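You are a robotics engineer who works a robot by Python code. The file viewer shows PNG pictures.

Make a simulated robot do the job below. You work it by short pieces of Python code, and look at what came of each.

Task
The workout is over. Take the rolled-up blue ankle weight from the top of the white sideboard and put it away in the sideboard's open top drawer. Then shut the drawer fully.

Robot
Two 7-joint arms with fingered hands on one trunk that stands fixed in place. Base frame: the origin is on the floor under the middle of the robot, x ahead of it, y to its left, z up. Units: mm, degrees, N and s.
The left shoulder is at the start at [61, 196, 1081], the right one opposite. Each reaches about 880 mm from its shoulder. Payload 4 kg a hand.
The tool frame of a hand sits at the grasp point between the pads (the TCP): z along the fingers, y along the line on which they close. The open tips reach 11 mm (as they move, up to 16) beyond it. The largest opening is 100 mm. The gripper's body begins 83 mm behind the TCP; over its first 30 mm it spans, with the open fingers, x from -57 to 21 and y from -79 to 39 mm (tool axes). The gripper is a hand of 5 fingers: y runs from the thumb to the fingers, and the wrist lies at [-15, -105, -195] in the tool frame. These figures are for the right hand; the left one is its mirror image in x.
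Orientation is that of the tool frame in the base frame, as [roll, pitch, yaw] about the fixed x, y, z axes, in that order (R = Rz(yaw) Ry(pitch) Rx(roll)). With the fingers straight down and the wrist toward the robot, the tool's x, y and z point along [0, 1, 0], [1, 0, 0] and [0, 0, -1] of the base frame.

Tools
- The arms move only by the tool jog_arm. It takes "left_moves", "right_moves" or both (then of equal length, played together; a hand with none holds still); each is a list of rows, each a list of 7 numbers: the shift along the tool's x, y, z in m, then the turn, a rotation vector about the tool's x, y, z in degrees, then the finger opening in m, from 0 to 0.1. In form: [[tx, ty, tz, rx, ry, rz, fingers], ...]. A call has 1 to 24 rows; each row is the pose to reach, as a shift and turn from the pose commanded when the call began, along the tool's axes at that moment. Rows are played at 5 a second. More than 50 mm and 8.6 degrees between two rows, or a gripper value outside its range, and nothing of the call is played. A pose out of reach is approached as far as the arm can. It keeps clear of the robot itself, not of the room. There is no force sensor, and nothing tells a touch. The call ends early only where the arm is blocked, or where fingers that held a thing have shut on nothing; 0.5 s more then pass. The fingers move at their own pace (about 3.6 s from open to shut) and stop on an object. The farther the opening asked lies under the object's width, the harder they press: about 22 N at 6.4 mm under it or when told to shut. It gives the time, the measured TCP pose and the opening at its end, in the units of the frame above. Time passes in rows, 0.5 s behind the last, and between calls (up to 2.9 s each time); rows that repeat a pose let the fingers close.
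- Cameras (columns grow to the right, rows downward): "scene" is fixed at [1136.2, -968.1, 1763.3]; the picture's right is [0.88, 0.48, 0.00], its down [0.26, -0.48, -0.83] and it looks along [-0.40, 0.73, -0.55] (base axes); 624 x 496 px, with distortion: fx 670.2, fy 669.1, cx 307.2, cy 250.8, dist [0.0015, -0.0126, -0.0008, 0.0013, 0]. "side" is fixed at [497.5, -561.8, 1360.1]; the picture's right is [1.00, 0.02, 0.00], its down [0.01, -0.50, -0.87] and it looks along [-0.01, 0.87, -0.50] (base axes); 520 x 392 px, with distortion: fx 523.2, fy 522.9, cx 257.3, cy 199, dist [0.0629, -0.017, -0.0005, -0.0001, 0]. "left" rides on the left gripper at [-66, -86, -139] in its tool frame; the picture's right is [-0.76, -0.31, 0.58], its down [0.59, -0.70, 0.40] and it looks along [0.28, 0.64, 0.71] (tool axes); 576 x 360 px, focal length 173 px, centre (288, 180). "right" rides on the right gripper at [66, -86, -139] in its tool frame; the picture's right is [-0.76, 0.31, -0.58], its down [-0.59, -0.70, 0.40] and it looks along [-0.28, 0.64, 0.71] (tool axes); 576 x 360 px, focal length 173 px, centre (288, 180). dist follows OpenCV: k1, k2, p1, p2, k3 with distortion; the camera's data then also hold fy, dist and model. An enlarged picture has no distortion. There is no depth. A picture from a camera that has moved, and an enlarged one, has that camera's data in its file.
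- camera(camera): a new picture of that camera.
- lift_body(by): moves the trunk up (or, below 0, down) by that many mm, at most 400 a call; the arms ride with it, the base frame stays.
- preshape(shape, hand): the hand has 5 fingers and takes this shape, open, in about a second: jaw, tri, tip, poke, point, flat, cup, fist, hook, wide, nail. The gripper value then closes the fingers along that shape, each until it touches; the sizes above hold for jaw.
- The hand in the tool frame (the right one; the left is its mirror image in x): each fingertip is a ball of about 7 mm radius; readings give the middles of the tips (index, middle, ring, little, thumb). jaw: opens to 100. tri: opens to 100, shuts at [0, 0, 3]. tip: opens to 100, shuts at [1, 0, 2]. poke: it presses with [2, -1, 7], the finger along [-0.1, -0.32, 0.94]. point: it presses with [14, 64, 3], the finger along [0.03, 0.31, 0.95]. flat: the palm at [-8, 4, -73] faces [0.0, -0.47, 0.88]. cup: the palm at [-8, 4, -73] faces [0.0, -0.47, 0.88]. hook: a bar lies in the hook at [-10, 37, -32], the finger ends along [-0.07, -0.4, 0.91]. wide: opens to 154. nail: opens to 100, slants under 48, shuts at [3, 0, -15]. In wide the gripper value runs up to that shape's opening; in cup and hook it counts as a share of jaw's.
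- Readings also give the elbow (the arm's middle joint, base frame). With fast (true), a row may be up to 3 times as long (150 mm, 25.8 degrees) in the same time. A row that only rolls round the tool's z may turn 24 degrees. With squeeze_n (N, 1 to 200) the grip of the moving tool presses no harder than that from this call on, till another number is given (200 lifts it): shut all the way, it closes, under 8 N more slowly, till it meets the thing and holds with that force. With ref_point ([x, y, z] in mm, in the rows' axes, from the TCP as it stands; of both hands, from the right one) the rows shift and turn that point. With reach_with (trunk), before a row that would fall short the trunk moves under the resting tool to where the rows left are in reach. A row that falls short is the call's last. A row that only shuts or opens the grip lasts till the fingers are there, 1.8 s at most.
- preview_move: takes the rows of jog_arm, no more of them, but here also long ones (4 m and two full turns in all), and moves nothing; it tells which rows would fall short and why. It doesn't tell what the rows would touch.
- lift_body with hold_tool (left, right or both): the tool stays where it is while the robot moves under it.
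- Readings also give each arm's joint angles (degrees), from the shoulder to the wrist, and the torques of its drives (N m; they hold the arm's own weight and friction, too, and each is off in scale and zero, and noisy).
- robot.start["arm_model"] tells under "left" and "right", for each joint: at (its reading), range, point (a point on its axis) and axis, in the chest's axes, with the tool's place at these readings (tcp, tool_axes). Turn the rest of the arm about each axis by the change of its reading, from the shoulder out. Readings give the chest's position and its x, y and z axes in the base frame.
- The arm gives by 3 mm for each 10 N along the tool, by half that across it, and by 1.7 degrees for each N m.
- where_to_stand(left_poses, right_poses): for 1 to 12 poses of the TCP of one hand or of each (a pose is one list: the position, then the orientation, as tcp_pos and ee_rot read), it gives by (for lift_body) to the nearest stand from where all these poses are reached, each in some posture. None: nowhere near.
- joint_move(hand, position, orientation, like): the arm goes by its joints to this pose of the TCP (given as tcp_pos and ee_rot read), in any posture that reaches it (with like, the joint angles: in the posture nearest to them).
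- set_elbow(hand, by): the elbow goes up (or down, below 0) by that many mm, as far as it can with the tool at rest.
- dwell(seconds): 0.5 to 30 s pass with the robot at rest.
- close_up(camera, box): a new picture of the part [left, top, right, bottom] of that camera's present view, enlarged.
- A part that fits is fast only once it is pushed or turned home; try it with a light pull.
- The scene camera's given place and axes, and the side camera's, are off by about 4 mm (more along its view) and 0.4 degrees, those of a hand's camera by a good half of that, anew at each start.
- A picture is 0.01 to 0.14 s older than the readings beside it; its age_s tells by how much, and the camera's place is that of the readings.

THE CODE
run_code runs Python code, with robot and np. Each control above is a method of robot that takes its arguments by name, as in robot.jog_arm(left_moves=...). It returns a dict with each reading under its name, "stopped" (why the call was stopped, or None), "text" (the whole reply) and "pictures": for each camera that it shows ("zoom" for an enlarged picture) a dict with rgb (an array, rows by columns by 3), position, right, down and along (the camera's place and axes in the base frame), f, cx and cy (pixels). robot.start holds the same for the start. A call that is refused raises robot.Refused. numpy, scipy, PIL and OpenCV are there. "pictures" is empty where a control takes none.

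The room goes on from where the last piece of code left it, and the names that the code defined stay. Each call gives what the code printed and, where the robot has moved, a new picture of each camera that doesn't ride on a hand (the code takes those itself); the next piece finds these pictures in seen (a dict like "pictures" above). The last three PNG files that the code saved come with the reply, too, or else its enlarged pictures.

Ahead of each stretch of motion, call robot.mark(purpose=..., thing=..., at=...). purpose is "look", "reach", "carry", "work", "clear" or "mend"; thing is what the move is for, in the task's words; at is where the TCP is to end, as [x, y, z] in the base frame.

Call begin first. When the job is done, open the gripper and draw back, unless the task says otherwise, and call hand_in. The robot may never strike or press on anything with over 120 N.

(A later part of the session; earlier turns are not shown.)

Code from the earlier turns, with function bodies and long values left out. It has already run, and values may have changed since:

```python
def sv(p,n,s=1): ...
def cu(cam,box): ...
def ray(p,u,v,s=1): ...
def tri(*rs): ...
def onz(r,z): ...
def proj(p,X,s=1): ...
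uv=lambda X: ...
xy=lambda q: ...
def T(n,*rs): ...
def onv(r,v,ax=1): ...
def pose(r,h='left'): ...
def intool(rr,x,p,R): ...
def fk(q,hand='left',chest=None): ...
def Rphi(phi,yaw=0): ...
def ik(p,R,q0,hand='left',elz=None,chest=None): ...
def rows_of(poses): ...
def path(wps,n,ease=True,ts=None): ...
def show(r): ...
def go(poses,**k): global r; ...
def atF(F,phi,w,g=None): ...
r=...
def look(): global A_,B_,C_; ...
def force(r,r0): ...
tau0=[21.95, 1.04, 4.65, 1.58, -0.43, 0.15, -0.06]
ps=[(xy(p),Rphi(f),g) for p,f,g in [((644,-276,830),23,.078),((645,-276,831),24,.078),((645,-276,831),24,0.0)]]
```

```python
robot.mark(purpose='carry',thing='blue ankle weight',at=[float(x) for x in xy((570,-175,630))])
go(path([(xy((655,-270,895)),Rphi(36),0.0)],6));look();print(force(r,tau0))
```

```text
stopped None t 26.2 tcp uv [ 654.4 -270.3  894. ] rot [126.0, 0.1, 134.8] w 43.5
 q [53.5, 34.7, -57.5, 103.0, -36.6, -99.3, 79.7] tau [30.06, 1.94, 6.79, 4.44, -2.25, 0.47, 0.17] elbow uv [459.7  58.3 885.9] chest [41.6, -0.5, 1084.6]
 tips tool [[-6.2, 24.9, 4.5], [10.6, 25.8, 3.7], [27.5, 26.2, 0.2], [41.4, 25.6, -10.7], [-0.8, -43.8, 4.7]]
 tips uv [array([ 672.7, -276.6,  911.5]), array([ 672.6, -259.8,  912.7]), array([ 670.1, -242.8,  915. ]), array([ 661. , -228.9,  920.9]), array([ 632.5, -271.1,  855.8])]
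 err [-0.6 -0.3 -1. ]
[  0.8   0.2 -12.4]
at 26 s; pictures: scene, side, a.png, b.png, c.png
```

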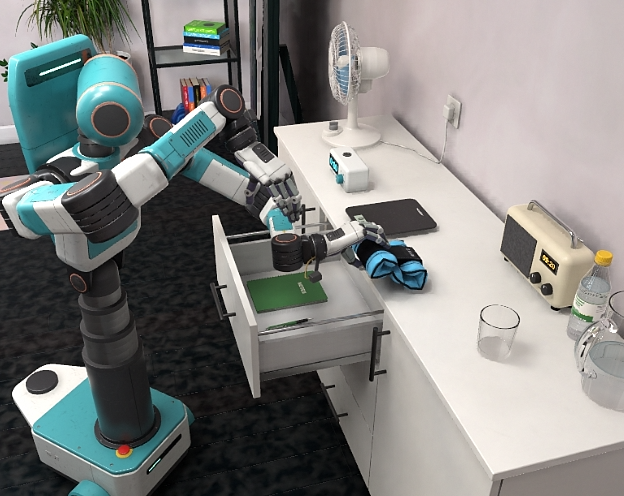

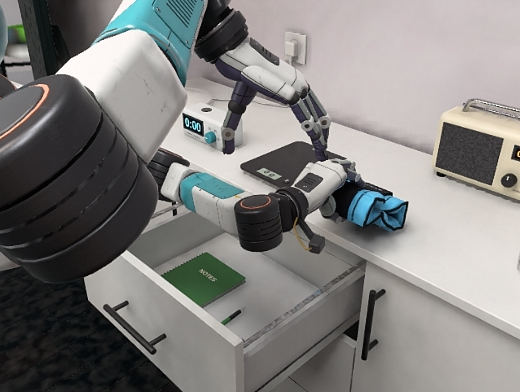

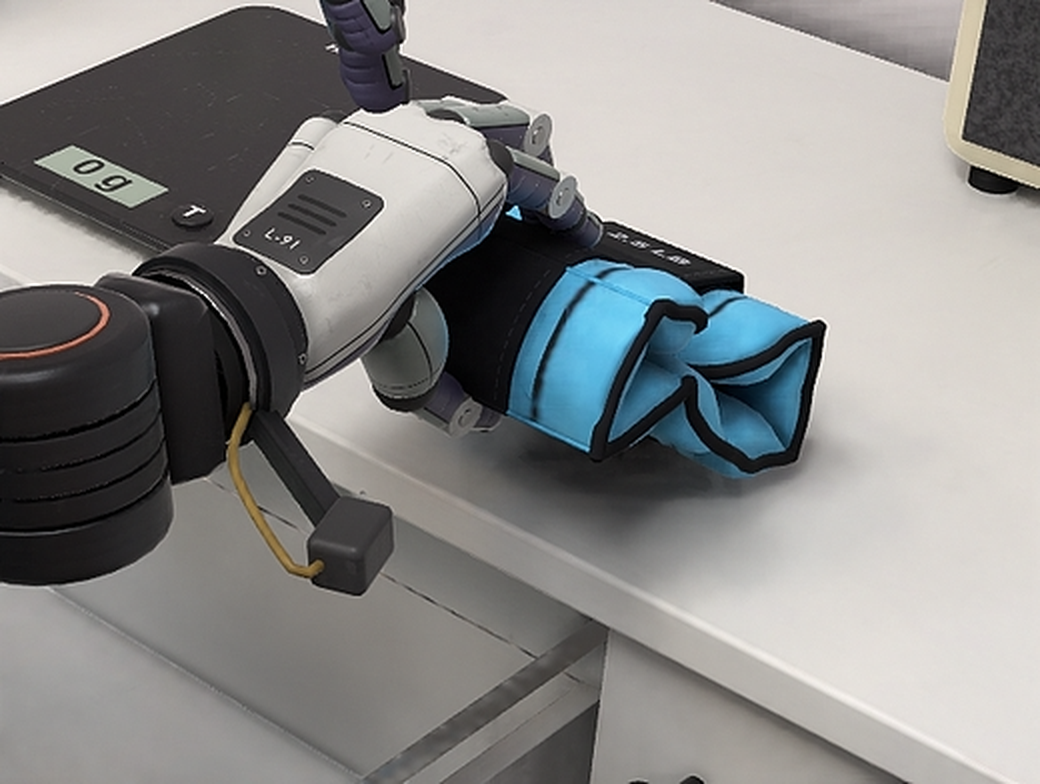

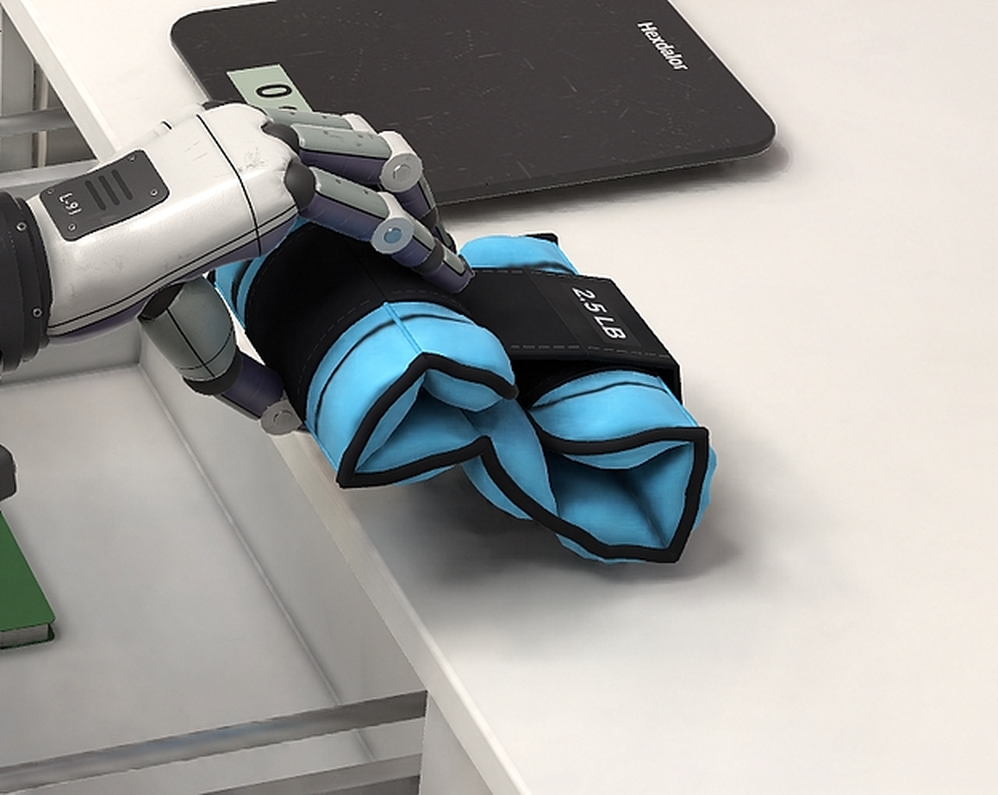

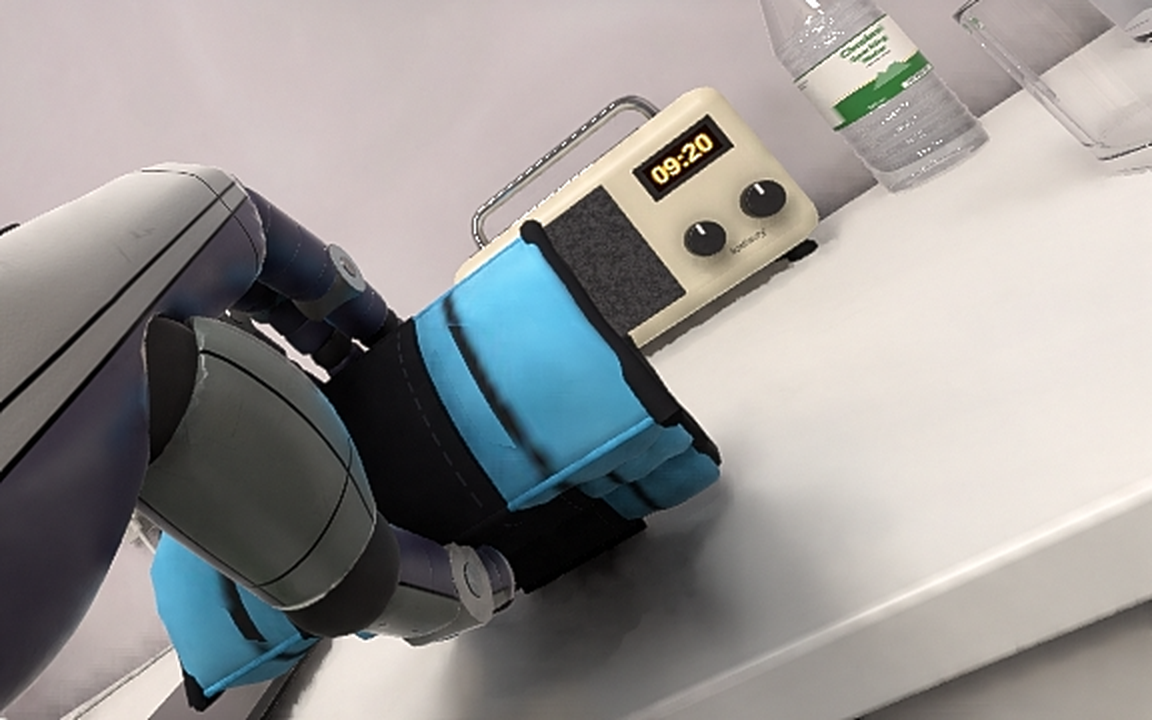

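```python
ps=path([(xy((652,-262,940)),Rphi(43),0.0),(xy((640,-245,958)),Rphi(46),0.0)],7)
print(robot.preview_move(left_moves=rows_of(ps))['text'])
go(ps);print(force(r,tau0))
def look2(b1,b2):
    global A_,B_,C_
    A_=cu('side',b1);B_=cu('scene',b2);C_=cu('left',[200,120,500,360])
    sv(A_,'a.png',2);sv(B_,'b.png',1.6);sv(C_,'c.png',2)
look2([230,100,430,250],[300,180,450,300])
```

```text
every row is in reach
left fingertips at the last pose, as now bent (base frame): [[645.0, 290.0, 973.0], [633.0, 302.0, 973.0], [620.0, 313.0, 975.0], [604.0, 317.0, 984.0], [607.0, 259.0, 924.0]]
stopped None t 28.2 tcp uv [ 640.  -246.4  959.5] rot [136.3, 0.0, 135.0] w 43.1
 q [58.1, 36.8, -49.1, 114.0, -22.4, -107.8, 67.9] tau [32.62, 2.25, 7.53, 4.15, -2.49, 1.2, 0.09] elbow uv [481.8  61.9 910.8] chest [42.9, 1.3, 1083.0]
 tips tool [[-6.2, 24.9, 4.5], [10.6, 25.8, 3.7], [27.5, 26.2, 0.2], [41.4, 25.6, -10.7], [-0.8, -43.8, 4.7]]
 tips uv [array([ 661.1, -252.6,  973.4]), array([ 661.2, -235.8,  974.6]), array([ 659.1, -218.9,  977.5]), array([ 651.1, -205. ,  984.9]), array([ 611.6, -247.2,  925.8])]
 err [ 0.  -1.4  1.5]
[ -1.6   1.9 -16. ]
at 28 s; pictures: scene, side, a.png, b.png, c.png
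```

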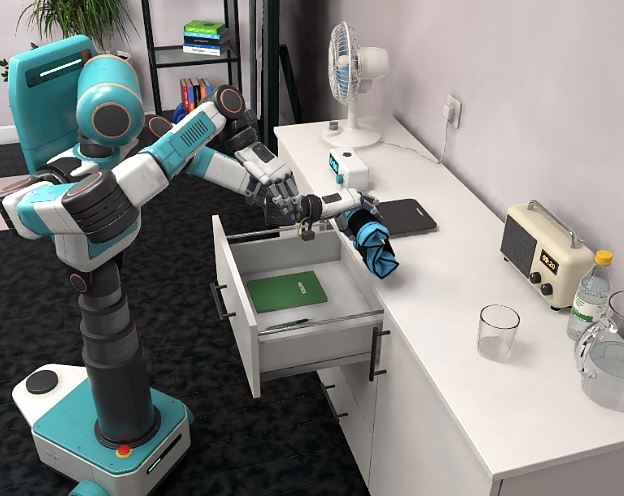

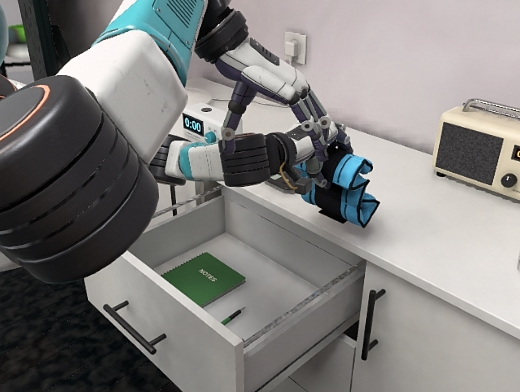

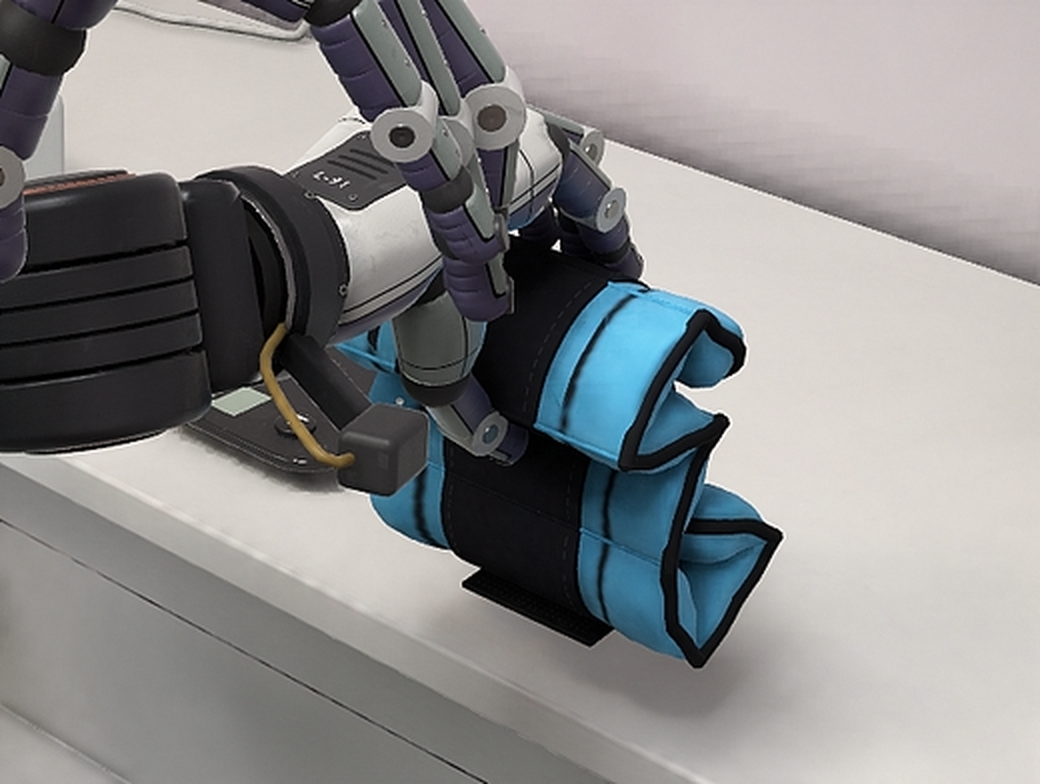

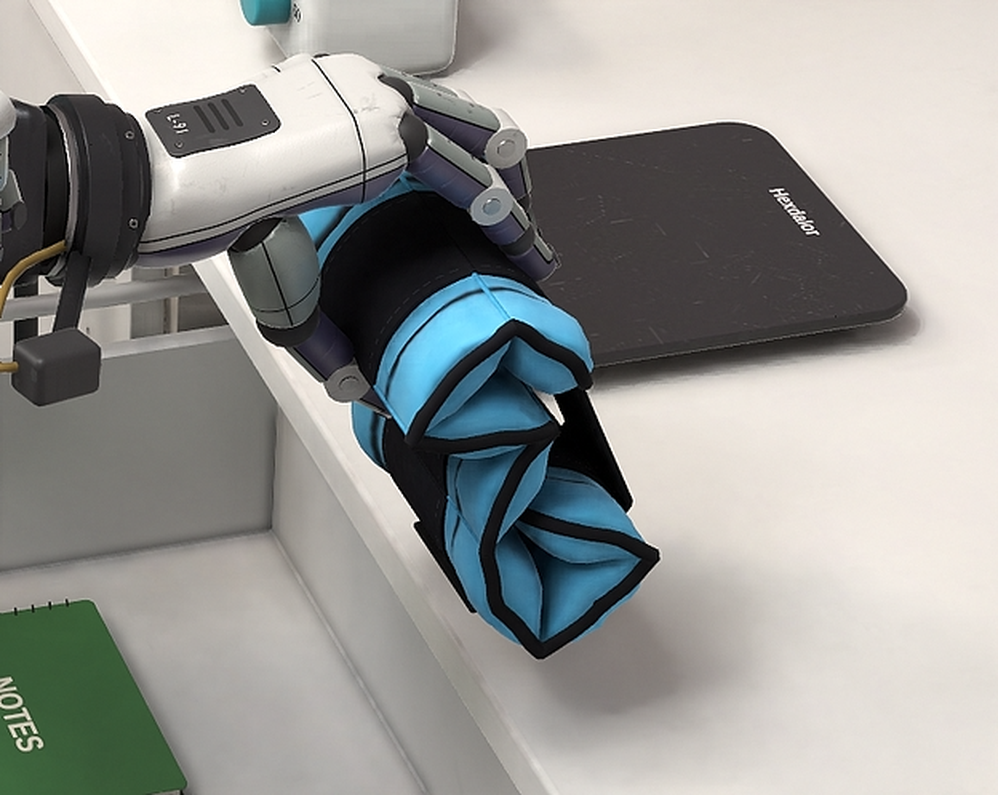

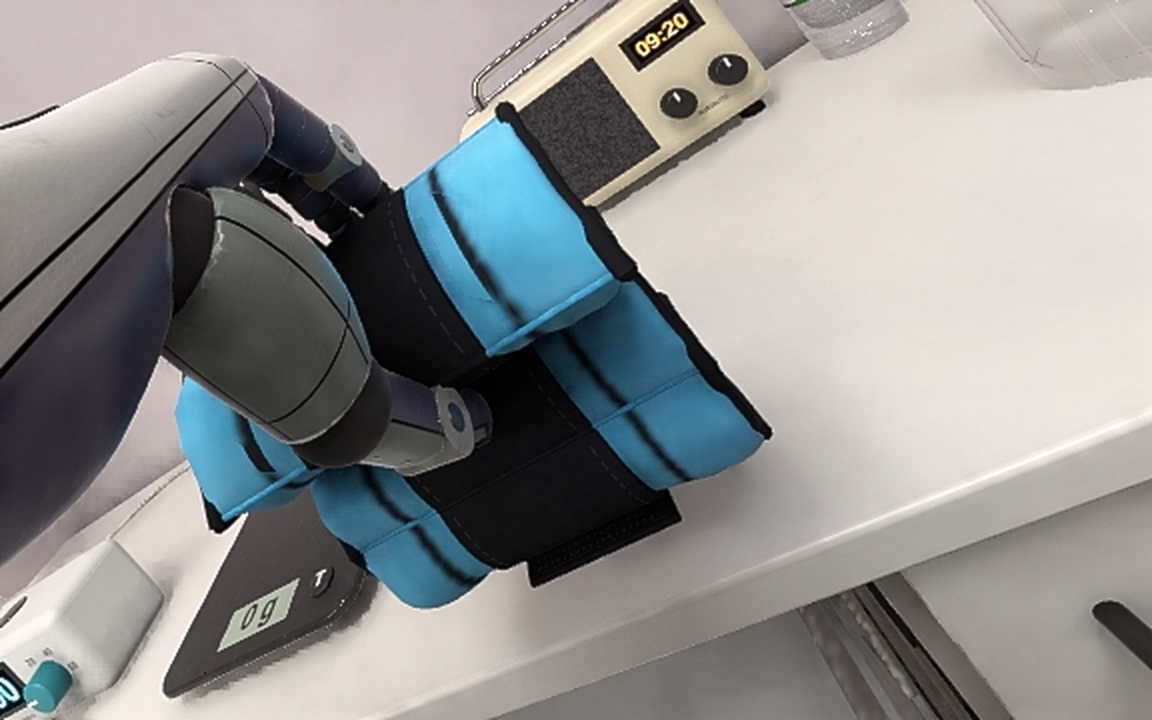

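```python
H={}
for n,a,b_,c_ in [('corner',(626,464),(412,442),(628,274)),('apex',(701,314),(513,325),(505,108)),('h34',(721,421),(553,432),None),('h45',(668,565),(487,552),None),('back corner',(697,661),(541,652),(768,435)),('back apex',(777,536),(653,555),None)]:
    rs=[ray(A_,*a,2),ray(B_,*b_,1.6)]+([ray(C_,*c_,2)] if c_ else [])
    H[n]=T(n,*rs)
T('tail R',ray(A_,588,645,2),ray(B_,472,611,1.6),ray(C_,681,519,2))
T('tail L',ray(A_,462,585,2),ray(B_,415,523,1.6),ray(C_,532,586,2))
print('left corner',onv(ray(C_,217,527,2),H['corner'][0],0))
print('strap',onv(ray(B_,632,502,1.6),-270))
qq=np.array(r['left_joint angles'])
for p,phi,yaw in [((595,-205,950),46,0),((575,-185,915),46,0),((572,-180,860),50,0),((575,-180,780),58,0),((600,-180,720),64,0),((595,-205,950),46,-8),((575,-185,915),46,-10),((572,-180,860),50,-6),((600,-180,640),64,0),((590,-180,625),60,0)]:
    for ez in (860,910):
        q,e=ik(xy(p),Rphi(phi,yaw),qq,elz=ez);pts=fk(q)[2]
        print(p,phi,yaw,q,round(e,1),'elbow',uv(pts[3]),'wrist',uv(pts[5]))
```

```text
corner [ 597.1 -306.7  940.2] [0.7, 1.9, 1.2]
apex [ 630.3 -307.1  982.5] [0.7, 2.8, 2.3]
h34 [ 648.4 -307.6  935.7] [2.1, 2.1]
h45 [ 627.  -307.3  889.2] [1.8, 1.8]
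back corner [ 650.4 -307.6  841.3] [1.3, 1.5, 0.2]
back apex [ 689.8 -309.1  876.3] [1.4, 1.4]
tail R [ 639.9 -268.8  835.3] [0.9, 1.9, 1.1]
tail L [ 640.2 -208.8  834.6] [1.1, 1.7, 1.5]
left corner [ 597.1 -166.1  940.2]
strap [ 698.5 -270.   870.5]
(595, -205, 950) 46 0 [  45.1   33.9  -39.4  125.7  -32.6 -110.1   58.6] 0.0 elbow [445.2  79.9 860.1] wrist [ 384.  -190.  1017.2]
(595, -205, 950) 46 0 [  53.7   40.8  -50.4  125.7  -24.3 -115.    68.5] 0.3 elbow [476.5  92.7 903.2] wrist [ 384.1 -189.8 1017.1]
(575, -185, 915) 46 0 [  41.8   38.8  -45.   129.5  -33.1 -112.8   65.9] 0.0 elbow [445.1 112.4 860.1] wrist [ 364.  -170.   982.2]
(575, -185, 915) 46 0 [  46.1   42.   -50.4  129.6  -29.2 -115.    70.6] 0.9 elbow [460.8 116.8 880.7] wrist [ 364.5 -169.1  981.9]
(572, -180, 860) 50 0 [  39.4   41.7  -49.4  127.2  -29.2 -111.8   75.4] 0.0 elbow [443.  132.8 860. ] wrist [ 366.2 -165.   941.8]
(572, -180, 860) 50 0 [  47.4   46.1  -59.3  127.3  -22.9 -115.    83. ] 0.7 elbow [467.7 133.5 893.2] wrist [ 366.6 -164.3  941.7]
(575, -180, 780) 58 0 [  37.7   43.6  -53.8  120.5  -20.9 -106.9   86.7] 0.0 elbow [440.6 146.4 860. ] wrist [ 382.6 -165.1  889.6]
(575, -180, 780) 58 0 [  51.9   48.8  -71.4  120.5  -11.1 -110.2   98.8] 0.0 elbow [477.4 138.1 909.8] wrist [ 382.6 -165.1  889.6]
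(600, -180, 720) 64 0 [ 36.7  44.4 -54.1 111.4 -14.4 -97.5  92. ] 0.0 elbow [439.4 152.4 860. ] wrist [ 420.1 -165.1  849.1]
(600, -180, 720) 64 0 [ 51.6  49.4 -73.6 111.4  -5.1 -99.6 104.1] 0.0 elbow [476.7 142.2 909.8] wrist [ 420.1 -165.1  849.1]
(595, -205, 950) 46 -8 [  41.5   37.9  -35.9  129.9  -26.4 -102.7   58.7] 0.0 elbow [445.3 110.  860.1] wrist [ 388.1 -160.8 1017.2]
(595, -205, 950) 46 -8 [  51.3   46.   -48.6  129.9  -19.  -107.3   69.8] 0.0 elbow [479.1 124.7 910. ] wrist [ 388.1 -160.8 1017.2]
(575, -185, 915) 46 -10 [  35.6   43.5  -39.2  134.4  -27.5 -101.8   65.6] 0.0 elbow [439.6 151.9 860.1] wrist [ 369.8 -133.6  982.2]
(575, -185, 915) 46 -10 [  46.9   50.9  -53.1  134.4  -21.  -106.4   76.3] 0.0 elbow [473.8 158.3 910. ] wrist [ 369.8 -133.6  982.2]
(572, -180, 860) 50 -6 [  35.4   44.4  -46.   130.1  -27.5 -104.9   74.3] 0.0 elbow [438.7 155.9 860. ] wrist [ 368.9 -143.6  941.8]
(572, -180, 860) 50 -6 [  48.4   50.8  -61.6  130.1  -19.8 -109.6   85.4] 0.0 elbow [474.5 154.9 909.9] wrist [ 368.9 -143.6  941.8]
(600, -180, 640) 64 0 [ 40.1  43.3 -67.7  99.9 -14.8 -91.4 105.2] 0.0 elbow [441.9 139.2 859.9] wrist [ 420.1 -165.1  769.1]
(600, -180, 640) 64 0 [ 57.   45.6 -90.8  99.9  -4.1 -93.6 118.2] 0.0 elbow [479.7 114.2 909.6] wrist [ 420.1 -165.1  769.1]
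(590, -180, 625) 60 0 [ 42.7  42.  -75.8  97.4 -17.9 -93.8 111.5] 0.0 elbow [443.5 127.3 859.8] wrist [ 401.5 -165.1  741.3]
(590, -180, 625) 60 0 [  60.1   42.4 -100.    97.4   -5.4  -96.7  125.2] 0.0 elbow [480.2  93.3 909.6] wrist [ 401.5 -165.1  741.3]
at 28 s; pictures: none, as the robot has not moved
```

```python
p_,R_=pose(r)
for n,a,b_ in [('cam box',(385,448),(57,366))]:
    X,e=tri(ray(A_,*a,2),ray(B_,*b_,1.6));print(n,R_.T@(X-p_),e)
ps=path([(xy((595,-208,952)),Rphi(46,-5),0.0),(xy((572,-188,905)),Rphi(47,-8),0.0),(xy((574,-184,830)),Rphi(51,-6),0.0),(xy((592,-184,760)),Rphi(55,-2),0.0),(xy((616,-185,714)),Rphi(57),0.0)],16)
for p,R,g in ps: print(uv(p),'pip',uv(p+R@[11,58,-35]),'knuckle',uv(p+R@[11,45,-80]),'wrist',uv(p+R@[15,-105,-195]))
pv=robot.preview_move(left_moves=rows_of(ps))['text'];print(pv)
if pv.startswith('every'):
    go(ps);print(force(r,tau0));look2([170,170,400,345],[260,210,410,330])
```

```text
cam box [ -69.3  -98.  -146.8] [0.8, 0.8]
[ 631.5 -238.1  957.8] pip [ 649.1 -227.4 1023.3] knuckle [ 608.5 -226.7 1046.6] wrist [ 420.8 -219.7 1025.2]
[ 619.9 -228.6  957. ] pip [ 637.7 -218.3 1022.5] knuckle [ 597.1 -216.8 1045.8] wrist [ 409.6 -205.7 1024.3]
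[ 606.9 -218.   955.1] pip [ 625.  -208.1 1020.6] knuckle [ 584.4 -205.5 1043.9] wrist [ 397.3 -189.7 1022.4]
[ 594.6 -207.6  951.8] pip [ 612.9 -198.2 1017.3] knuckle [ 572.4 -194.6 1040.7] wrist [ 385.7 -174.1 1019.2]
[ 582.2 -197.5  938.2] pip [ 601.1 -188.7 1003.6] knuckle [ 560.8 -184.  1027.1] wrist [ 374.7 -158.3 1006.4]
[ 572.9 -189.4  913.6] pip [ 592.5 -181.   978.8] knuckle [ 552.6 -175.5 1002.7] wrist [ 366.9 -145.8  983.8]
[ 572.1 -186.5  889.4] pip [ 592.7 -178.2  954.4] knuckle [ 553.1 -172.8  978.8] wrist [ 367.1 -143.1  962.6]
[ 572.7 -184.8  863.3] pip [ 594.7 -176.5  927.7] knuckle [ 555.7 -171.6  953.2] wrist [ 369.  -144.   941.6]
[ 573.7 -184.   836.8] pip [ 597.4 -175.6  900.7] knuckle [ 559.  -171.4  927.2] wrist [ 371.6 -146.8  920.9]
[ 576.3 -184.   811.9] pip [ 601.3 -175.2  875.1] knuckle [ 563.6 -171.8  902.6] wrist [ 375.7 -150.9  901. ]
[ 582.3 -184.   788.3] pip [ 608.7 -174.7  850.9] knuckle [ 571.6 -172.3  879.3] wrist [ 383.2 -156.2  882.4]
[ 589.5 -184.   766.9] pip [ 617.  -174.1  829. ] knuckle [ 580.4 -172.6  858.2] wrist [ 391.8 -160.8  865.2]
[ 596.6 -184.1  748.6] pip [ 624.9 -173.8  810.3] knuckle [ 588.7 -172.9  840. ] wrist [ 400.1 -164.1  850. ]
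[ 604.2 -184.4  733.5] pip [ 633.1 -173.8  794.8] knuckle [ 597.3 -173.3  825. ] wrist [ 408.7 -166.7  837.2]
[ 611.  -184.7  721.9] pip [ 640.4 -173.9  783. ] knuckle [ 604.8 -173.7  813.4] wrist [ 416.3 -168.7  827.2]
[ 616. -185.  714.] pip [ 645.6 -174.   774.9] knuckle [ 610.2 -174.   805.6] wrist [ 421.7 -170.   820.4]
every row is in reach
left fingertips at the last pose, as now bent (base frame): [[587.0, 317.0, 724.0], [576.0, 329.0, 725.0], [562.0, 340.0, 727.0], [548.0, 346.0, 738.0], [543.0, 280.0, 686.0]]
stopped None t 32.1 tcp uv [ 616.6 -183.6  714.9] rot [146.9, -0.2, 135.2] w 42.2
 q [34.3, 41.9, -53.5, 107.4, -24.5, -95.1, 92.1] tau [26.44, 4.44, 7.28, 5.7, -2.51, 0.0, 0.07] elbow uv [430.6 149.3 845.5] chest [43.0, 1.3, 1082.6]
 tips tool [[-5.9, 25.7, 4.0], [11.2, 26.1, 5.1], [27.0, 25.8, 0.4], [41.4, 25.6, -10.7], [-0.8, -43.8, 4.7]]
 tips uv [array([ 640.3, -189.4,  725.6]), array([ 641.2, -172.3,  724.9]), array([ 638.3, -156.5,  728.7]), array([ 632.1, -142.2,  738. ]), array([ 582.5, -184.4,  687. ])]
 err [0.6 1.4 0.9]
[  6.5  -7.2 -16. ]
at 32 s; pictures: scene, side, a.png, b.png, c.png
```

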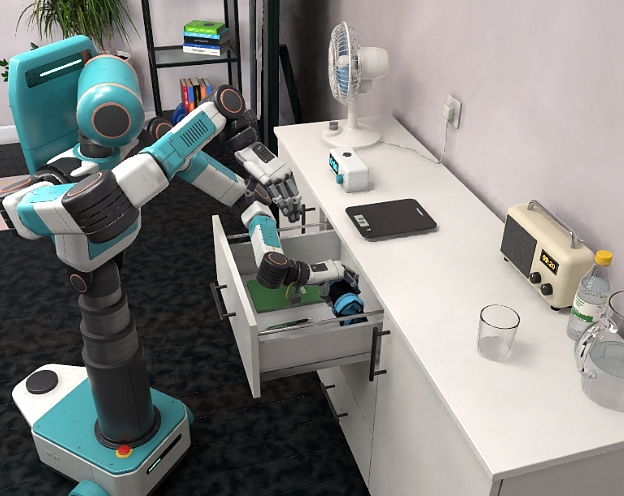

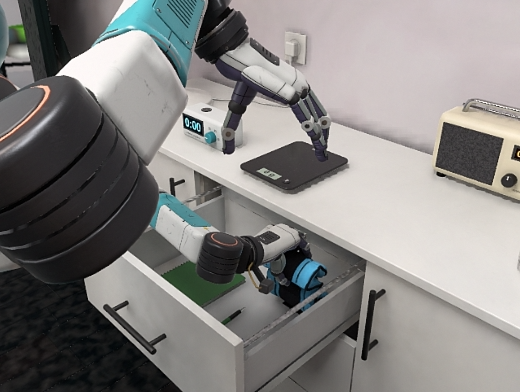

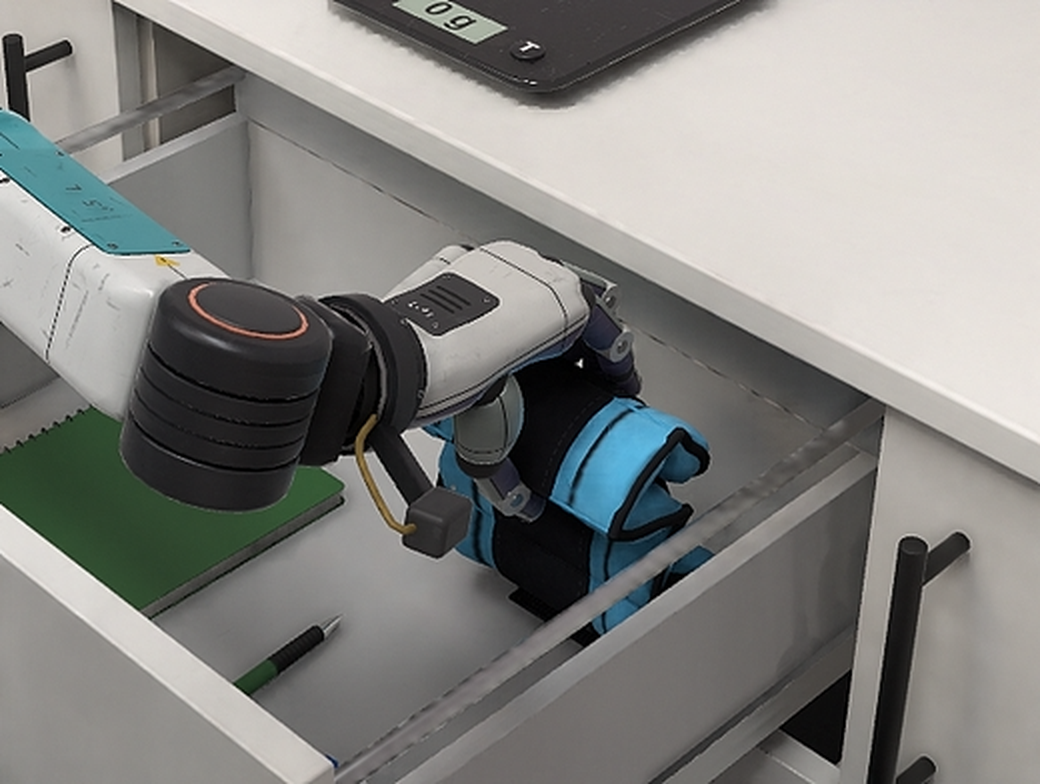

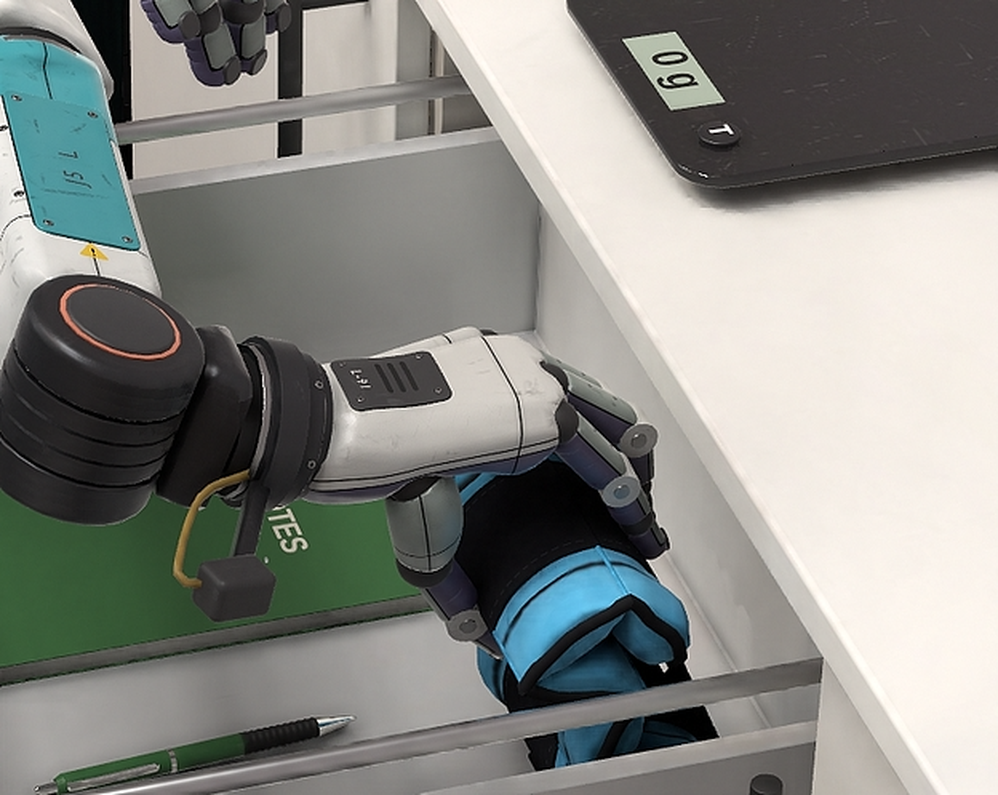

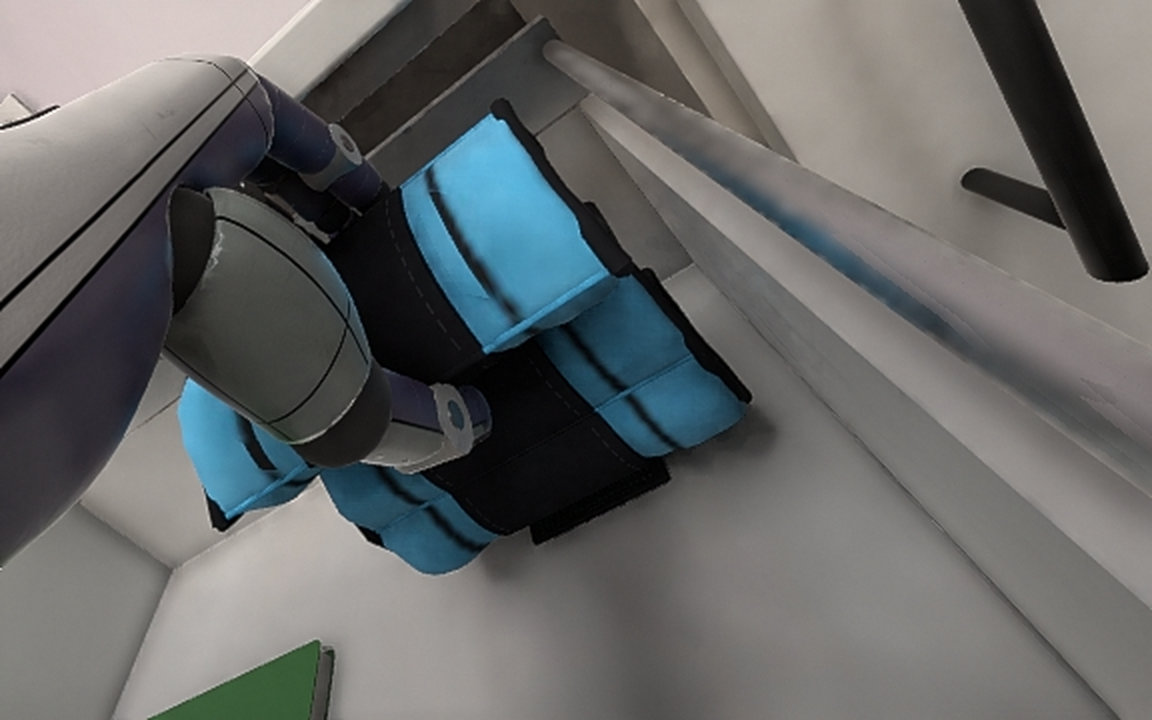

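```python
p_,R_=pose(r)
T('mid PIP',ray(A_,610,296,2),ray(B_,640,437,1.6))
print('cam',uv(C_['position']))
# rail: plane through camera for both silhouettes
for p in [(900,222),(1140,340),(900,325),(1140,492),(580,103),(1140,603),(1110,708),(695,265)]:
    d=uv(ray(C_,*p,2)[1]);print(p,'angle in v-z',round(np.degrees(np.arctan2(d[2],d[1])),1))
print('floor corner',uv(onz(ray(C_,695,265,2),574)),uv(onz(ray(C_,1110,708,2),574)),uv(onz(ray(C_,173,570,2),574)),'nb',uv(onz(ray(C_,320,641,2),584)))
print('rail by scene',[onv(ray(B_,*p,1.6),-276) for p in [(600,693),(600,716)]],'wall top',[onv(ray(B_,600,757,1.6),-270)])
print('rail by side',[onv(ray(A_,*p,2),-276) for p in [(600,585),(600,612)]])
T('tail L',ray(A_,509,598,2),ray(C_,534,543,2))
T('corner',ray(A_,614,535,2),ray(B_,523,688,1.6),ray(C_,623,270,2))
T('h34',ray(A_,686,511,2),ray(B_,640,700,1.6))
for p in [(196,598),(214,618),(262,612),(277,596),(275,572),(256,556),(203,561)]:
    print(onv(ray(B_,*p,1.6),-253))
for p in [(403,543),(440,557),(465,532),(467,503),(440,488),(410,503)]:
    print(onv(ray(A_,*p,2),454,0))
```

```text
mid PIP [ 636.3 -183.2  766.6] [2.1, 2.1]
cam [ 466.8 -251.9  782.6]
(900, 222) angle in v-z -113.3
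(1140, 340) angle in v-z -113.8
(900, 325) angle in v-z -104.9
(1140, 492) angle in v-z -105.5
(580, 103) angle in v-z -101.5
(1140, 603) angle in v-z -100.3
(1110, 708) angle in v-z -94.9
(695, 265) angle in v-z -94.6
floor corner [ 717.7 -268.8  574. ] [ 536.3 -269.7  574. ] [720.4 174.5 574. ] nb [613.6 -23.8 584. ]
rail by scene [array([ 588.4, -276. ,  719.8]), array([ 588.8, -276. ,  708.7])] wall top [array([ 591.9, -270. ,  683.3])]
rail by side [array([ 527.5, -276. ,  723.2]), array([ 528.5, -276. ,  708.2])]
tail L [ 614.9 -145.9  581.5] [0.4, 0.4]
corner [ 569.4 -246.7  705.9] [1.6, 1.8, 0.6]
h34 [ 615.1 -250.9  694.1] [2.6, 2.6]
[ 439.1 -253.   780.2]
[ 445.7 -253.   769.6]
[ 463.9 -253.   768.4]
[ 469.6 -253.   774.5]
[ 468.9 -253.   785.6]
[ 461.8 -253.   794.4]
[ 442.  -253.   796.4]
[ 454.  -236.4  763.9]
[ 454.  -256.7  769.2]
[ 454.  -269.8  789.3]
[ 454.  -270.5  803.5]
[ 454.  -256.3  802.5]
[ 454.  -240.2  786. ]
at 32 s; pictures: none, as the robot has not moved
```

```python
robot.mark(purpose='carry',thing='blue ankle weight',at=[float(x) for x in xy((598,-175,616))])
wp=[((618,-184,699),59),((596,-183,686),68),((569,-182,663),76),((553,-181,638),79),((563,-178,624),74),((598,-175,616),64)]
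ps=path([(xy(p),Rphi(f),0.0) for p,f in wp],15,ts=[0,.12,.3,.48,.64,.78,1])
for p,R,g in ps: print(uv(p),'pip',uv(p+R@[11,46,-33]),'cam',uv(p+R@[-69,-98,-147]),'wrist',uv(p+R@[15,-105,-195]),'thumb',uv(p+R@[0,-44,5]))
pv=robot.preview_move(left_moves=rows_of(ps))['text'];print(pv)
if pv.startswith('every'):
    go(ps);print(force(r,tau0));look2([170,190,400,365],[260,230,410,350])
```

```text
[ 617.2 -184.7  709.5] pip [ 638.  -173.7  762.1] cam [ 455.3 -253.7  780.1] wrist [ 423.4 -169.7  816.7] thumb [ 582.9 -184.7  681.5]
[ 617.9 -184.3  703.5] pip [ 639.5 -173.3  755.8] cam [ 457.  -253.3  776.3] wrist [ 425.6 -169.3  813.3] thumb [ 583.2 -184.3  675.9]
[ 617.6 -183.9  697.5] pip [ 640.5 -172.9  749.2] cam [ 458.6 -252.9  774.4] wrist [ 428.2 -168.9  812.2] thumb [ 582.2 -183.9  670.8]
[ 610.4 -183.5  692.6] pip [ 636.3 -172.5  743. ] cam [ 456.1 -252.5  778.7] wrist [ 428.  -168.5  818.2] thumb [ 573.6 -183.5  668.1]
[ 598.1 -183.1  687.3] pip [ 627.8 -172.1  735.5] cam [ 450.9 -252.1  785. ] wrist [ 425.9 -168.1  826.6] thumb [ 559.5 -183.1  665.7]
[ 585.6 -182.6  678.4] pip [ 618.7 -171.6  724.3] cam [ 445.9 -251.6  786.5] wrist [ 423.9 -167.6  829.7] thumb [ 545.5 -182.6  659.6]
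[ 572.1 -182.1  666.4] pip [ 608.2 -171.1  710. ] cam [ 439.9 -251.1  783.7] wrist [ 421.  -167.1  828.3] thumb [ 530.8 -182.1  650.4]
[ 560.6 -181.7  652.8] pip [ 598.5 -170.7  694.9] cam [ 433.5 -250.7  775.5] wrist [ 416.4 -166.7  820.9] thumb [ 518.7 -181.7  638.5]
[ 553.1 -181.1  639.1] pip [ 591.9 -170.1  680.3] cam [ 428.8 -250.1  764.7] wrist [ 412.8 -166.1  810.5] thumb [ 510.9 -181.1  625.8]
[ 556.7 -179.5  629.3] pip [ 594.1 -168.5  671.9] cam [ 428.1 -248.5  750.5] wrist [ 410.5 -164.5  795.7] thumb [ 515.  -179.5  614.6]
[ 564.3 -177.8  623.3] pip [ 599.  -166.8  668. ] cam [ 428.5 -246.8  736.4] wrist [ 408.2 -162.8  780.4] thumb [ 523.5 -177.8  606. ]
[ 573.  -176.7  619.7] pip [ 605.4 -165.7  666.1] cam [ 431.7 -245.7  725.7] wrist [ 409.1 -161.7  768.6] thumb [ 533.2 -176.7  600.3]
[ 582.7 -175.9  617.3] pip [ 612.8 -164.9  665.2] cam [ 436.5 -244.9  716.5] wrist [ 411.9 -160.9  758.4] thumb [ 543.8 -175.9  596.1]
[ 591.5 -175.3  616.2] pip [ 619.7 -164.3  665.3] cam [ 441.5 -244.3  709.6] wrist [ 415.3 -160.3  750.4] thumb [ 553.5 -175.3  593.5]
[ 598. -175.  616.] pip [ 624.9 -164.   665.8] cam [ 445.5 -244.   705.2] wrist [ 418.1 -160.   745.2] thumb [ 560.6 -175.   592.2]
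every row is in reach
left fingertips at the last pose, as now bent (base frame): [[569.0, 313.0, 624.0], [557.0, 325.0, 623.0], [544.0, 335.0, 627.0], [530.0, 342.0, 637.0], [521.0, 272.0, 592.0]]
stopped None t 35.6 tcp uv [ 593.7 -182.2  639.9] rot [154.6, 0.8, 134.8] w 43.0
 q [29.6, 38.9, -52.9, 100.5, -21.8, -88.1, 96.9] tau [-7.51, 5.24, -1.57, -7.48, 2.64, -0.65, -0.5] elbow uv [407.2 148.  825.4] chest [39.0, -1.5, 1084.9]
 tips tool [[-5.9, 25.6, 4.5], [10.7, 23.7, 3.4], [27.6, 24.8, 0.0], [41.5, 27.6, -12.0], [0.2, -33.9, 3.2]]
 tips uv [array([ 618.7, -188. ,  646.9]), array([ 616.6, -171.4,  646.8]), array([ 616.2, -154.5,  650.2]), array([ 613.6, -140.4,  662. ]), array([ 564.4, -182.1,  622.5])]
 err [-4.3 -7.2 23.9]
[ 12.1 -26.1  26.6]
at 36 s; pictures: scene, side, a.png, b.png, c.png
```

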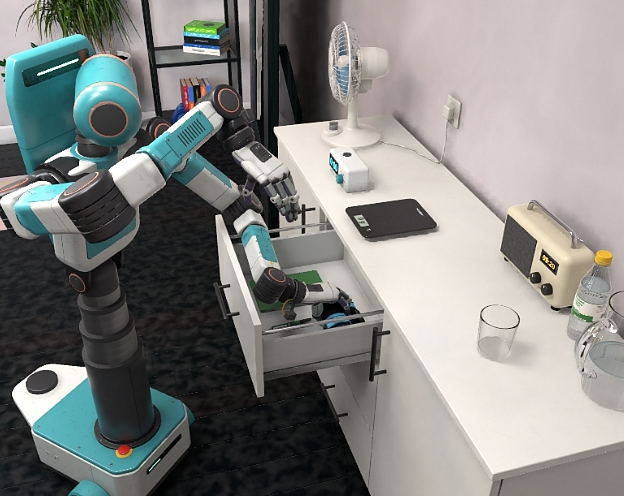

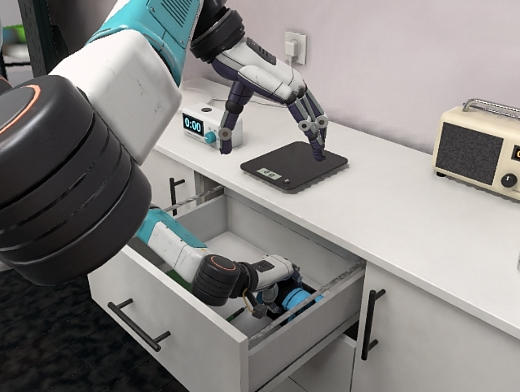

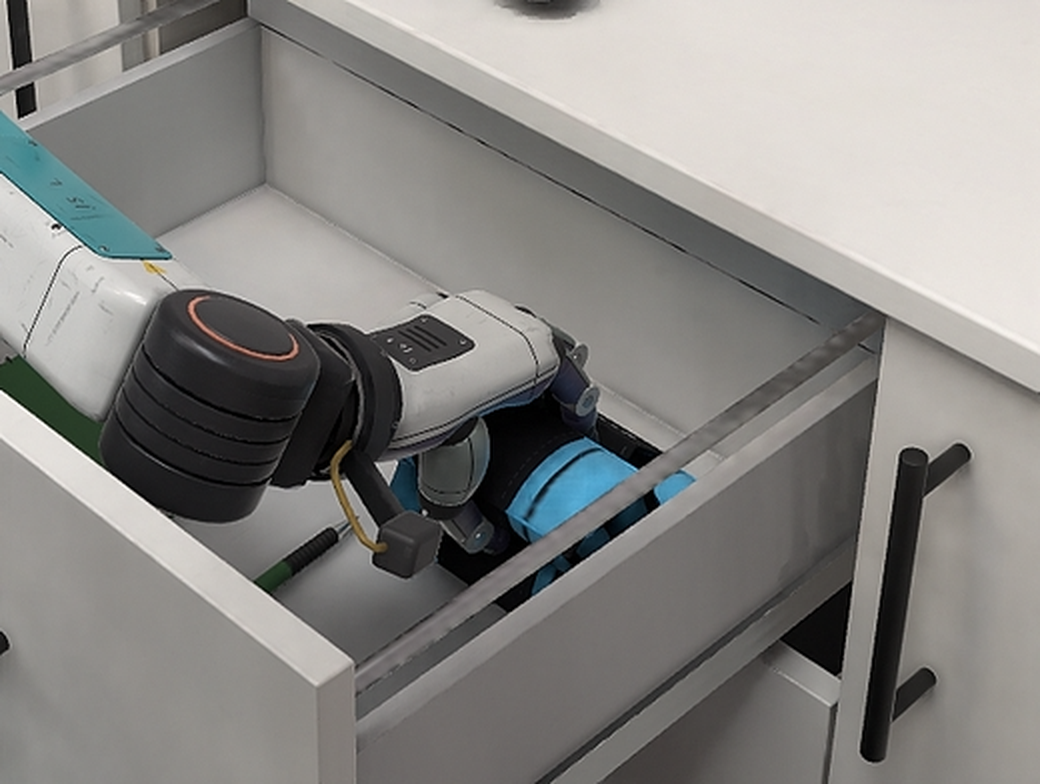

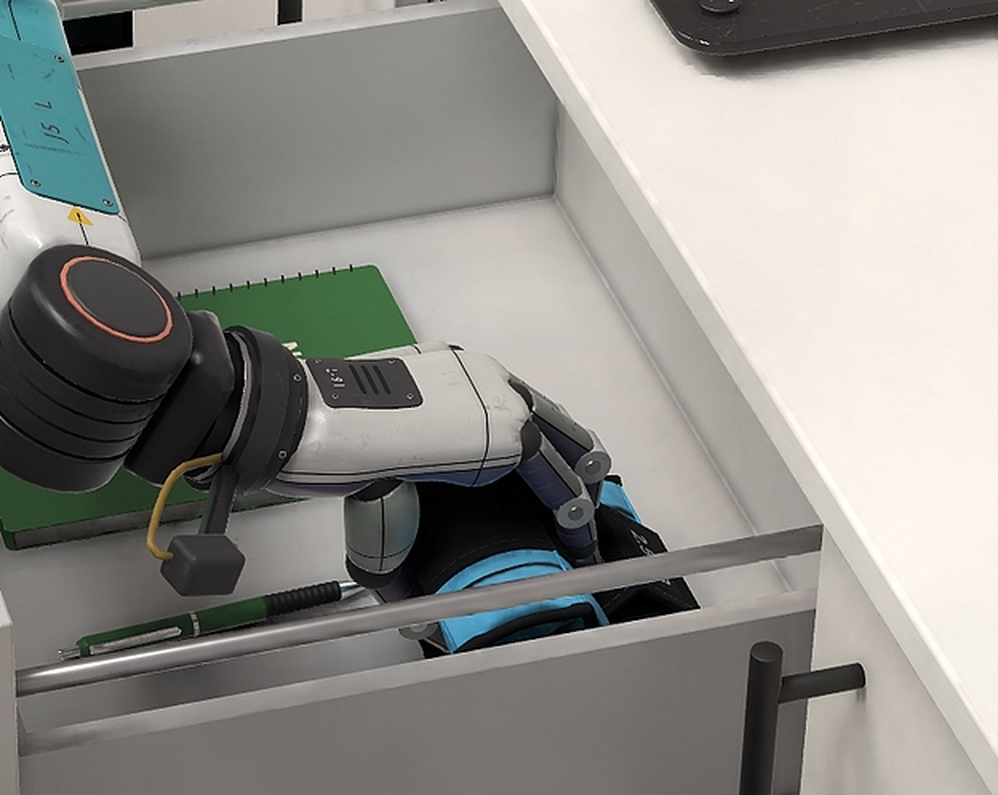

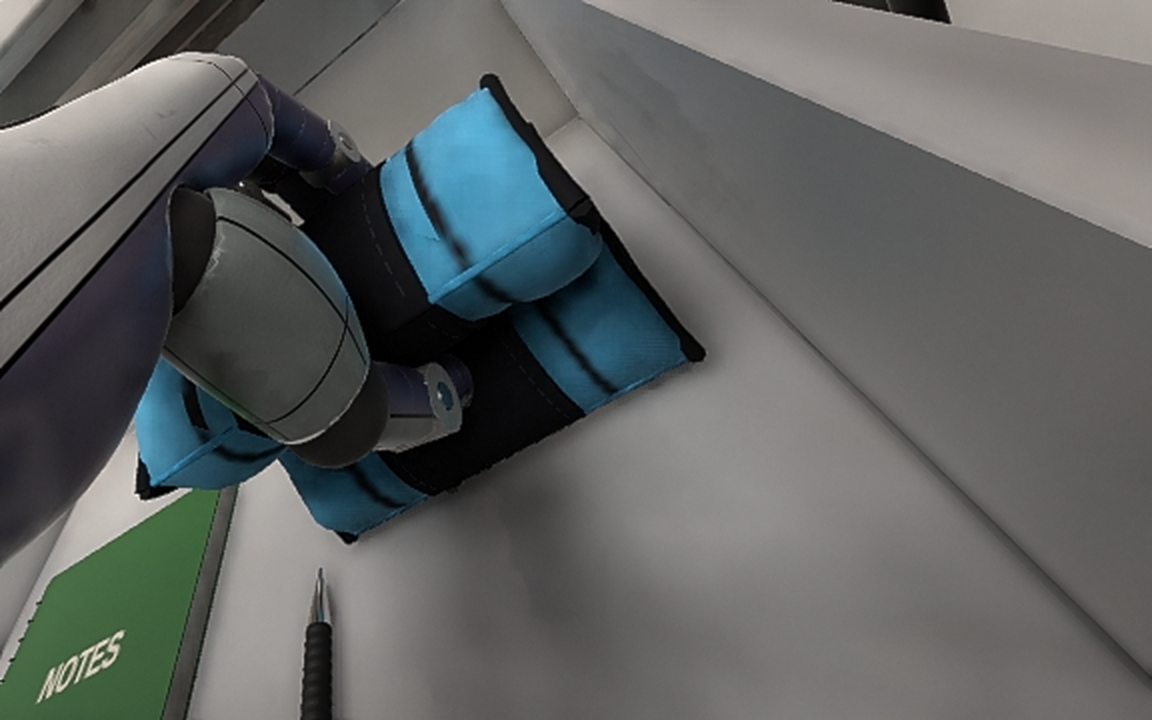

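```python
print('h45 L/R',uv(onz(ray(C_,348,538,2),582)),uv(onz(ray(C_,700,355,2),582)),'pen tip',uv(onz(ray(C_,321,569,2),578)),'floor corner',uv(onz(ray(C_,579,117,2),574)))
robot.mark(purpose='clear',thing='blue ankle weight',at=[float(x) for x in xy((574,-181,644))])
ps=[(xy(p),Rphi(f),g) for p,f,g in [((595,-180,638),64,0.0),((592,-181,644),65,.06),((590,-181,644),66,.07),((588,-181,644),67,.08),((586,-181,644),68,.09),((584,-181,644),69.5,.1),((582,-181,644),71,.11),((580,-181,644),72.5,.11),((578,-181,644),74,.11),((576,-181,644),75,.11),((574,-181,644),76,.11)]]
go(ps);print(force(r,tau0));look2([170,190,400,365],[260,230,410,350])
```

```text
h45 L/R [ 564. -107.  582.] [ 562.8 -243.2  582. ] pen tip [561.1 -90.2 578. ] floor corner [ 730.9 -267.5  574. ]
stopped None t 38.8 tcp uv [ 574.  -179.9  644.8] rot [165.9, 0.1, 135.0] w 110.5
 q [30.1, 40.0, -49.1, 105.3, -8.6, -91.1, 91.5] tau [17.93, 2.79, 4.48, 3.6, -0.82, 0.08, -0.02] elbow uv [411.3 150.4 830.6] chest [42.1, 0.7, 1083.8]
 tips tool [[-6.2, 59.8, -3.0], [11.1, 61.7, 0.9], [28.1, 62.1, -2.1], [43.9, 57.9, -24.3], [-0.1, -62.9, -0.1]]
 tips uv [array([ 631.3, -186.1,  662.3]), array([ 634.1, -168.8,  658.9]), array([ 633.7, -151.8,  661.9]), array([ 624.3, -135.9,  682.4]), array([ 513. , -180. ,  629.6])]
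 err [0.  1.1 0.8]
[ 9.  -9.7 -6.6]
at 39 s; pictures: scene, side, a.png, b.png, c.png
```

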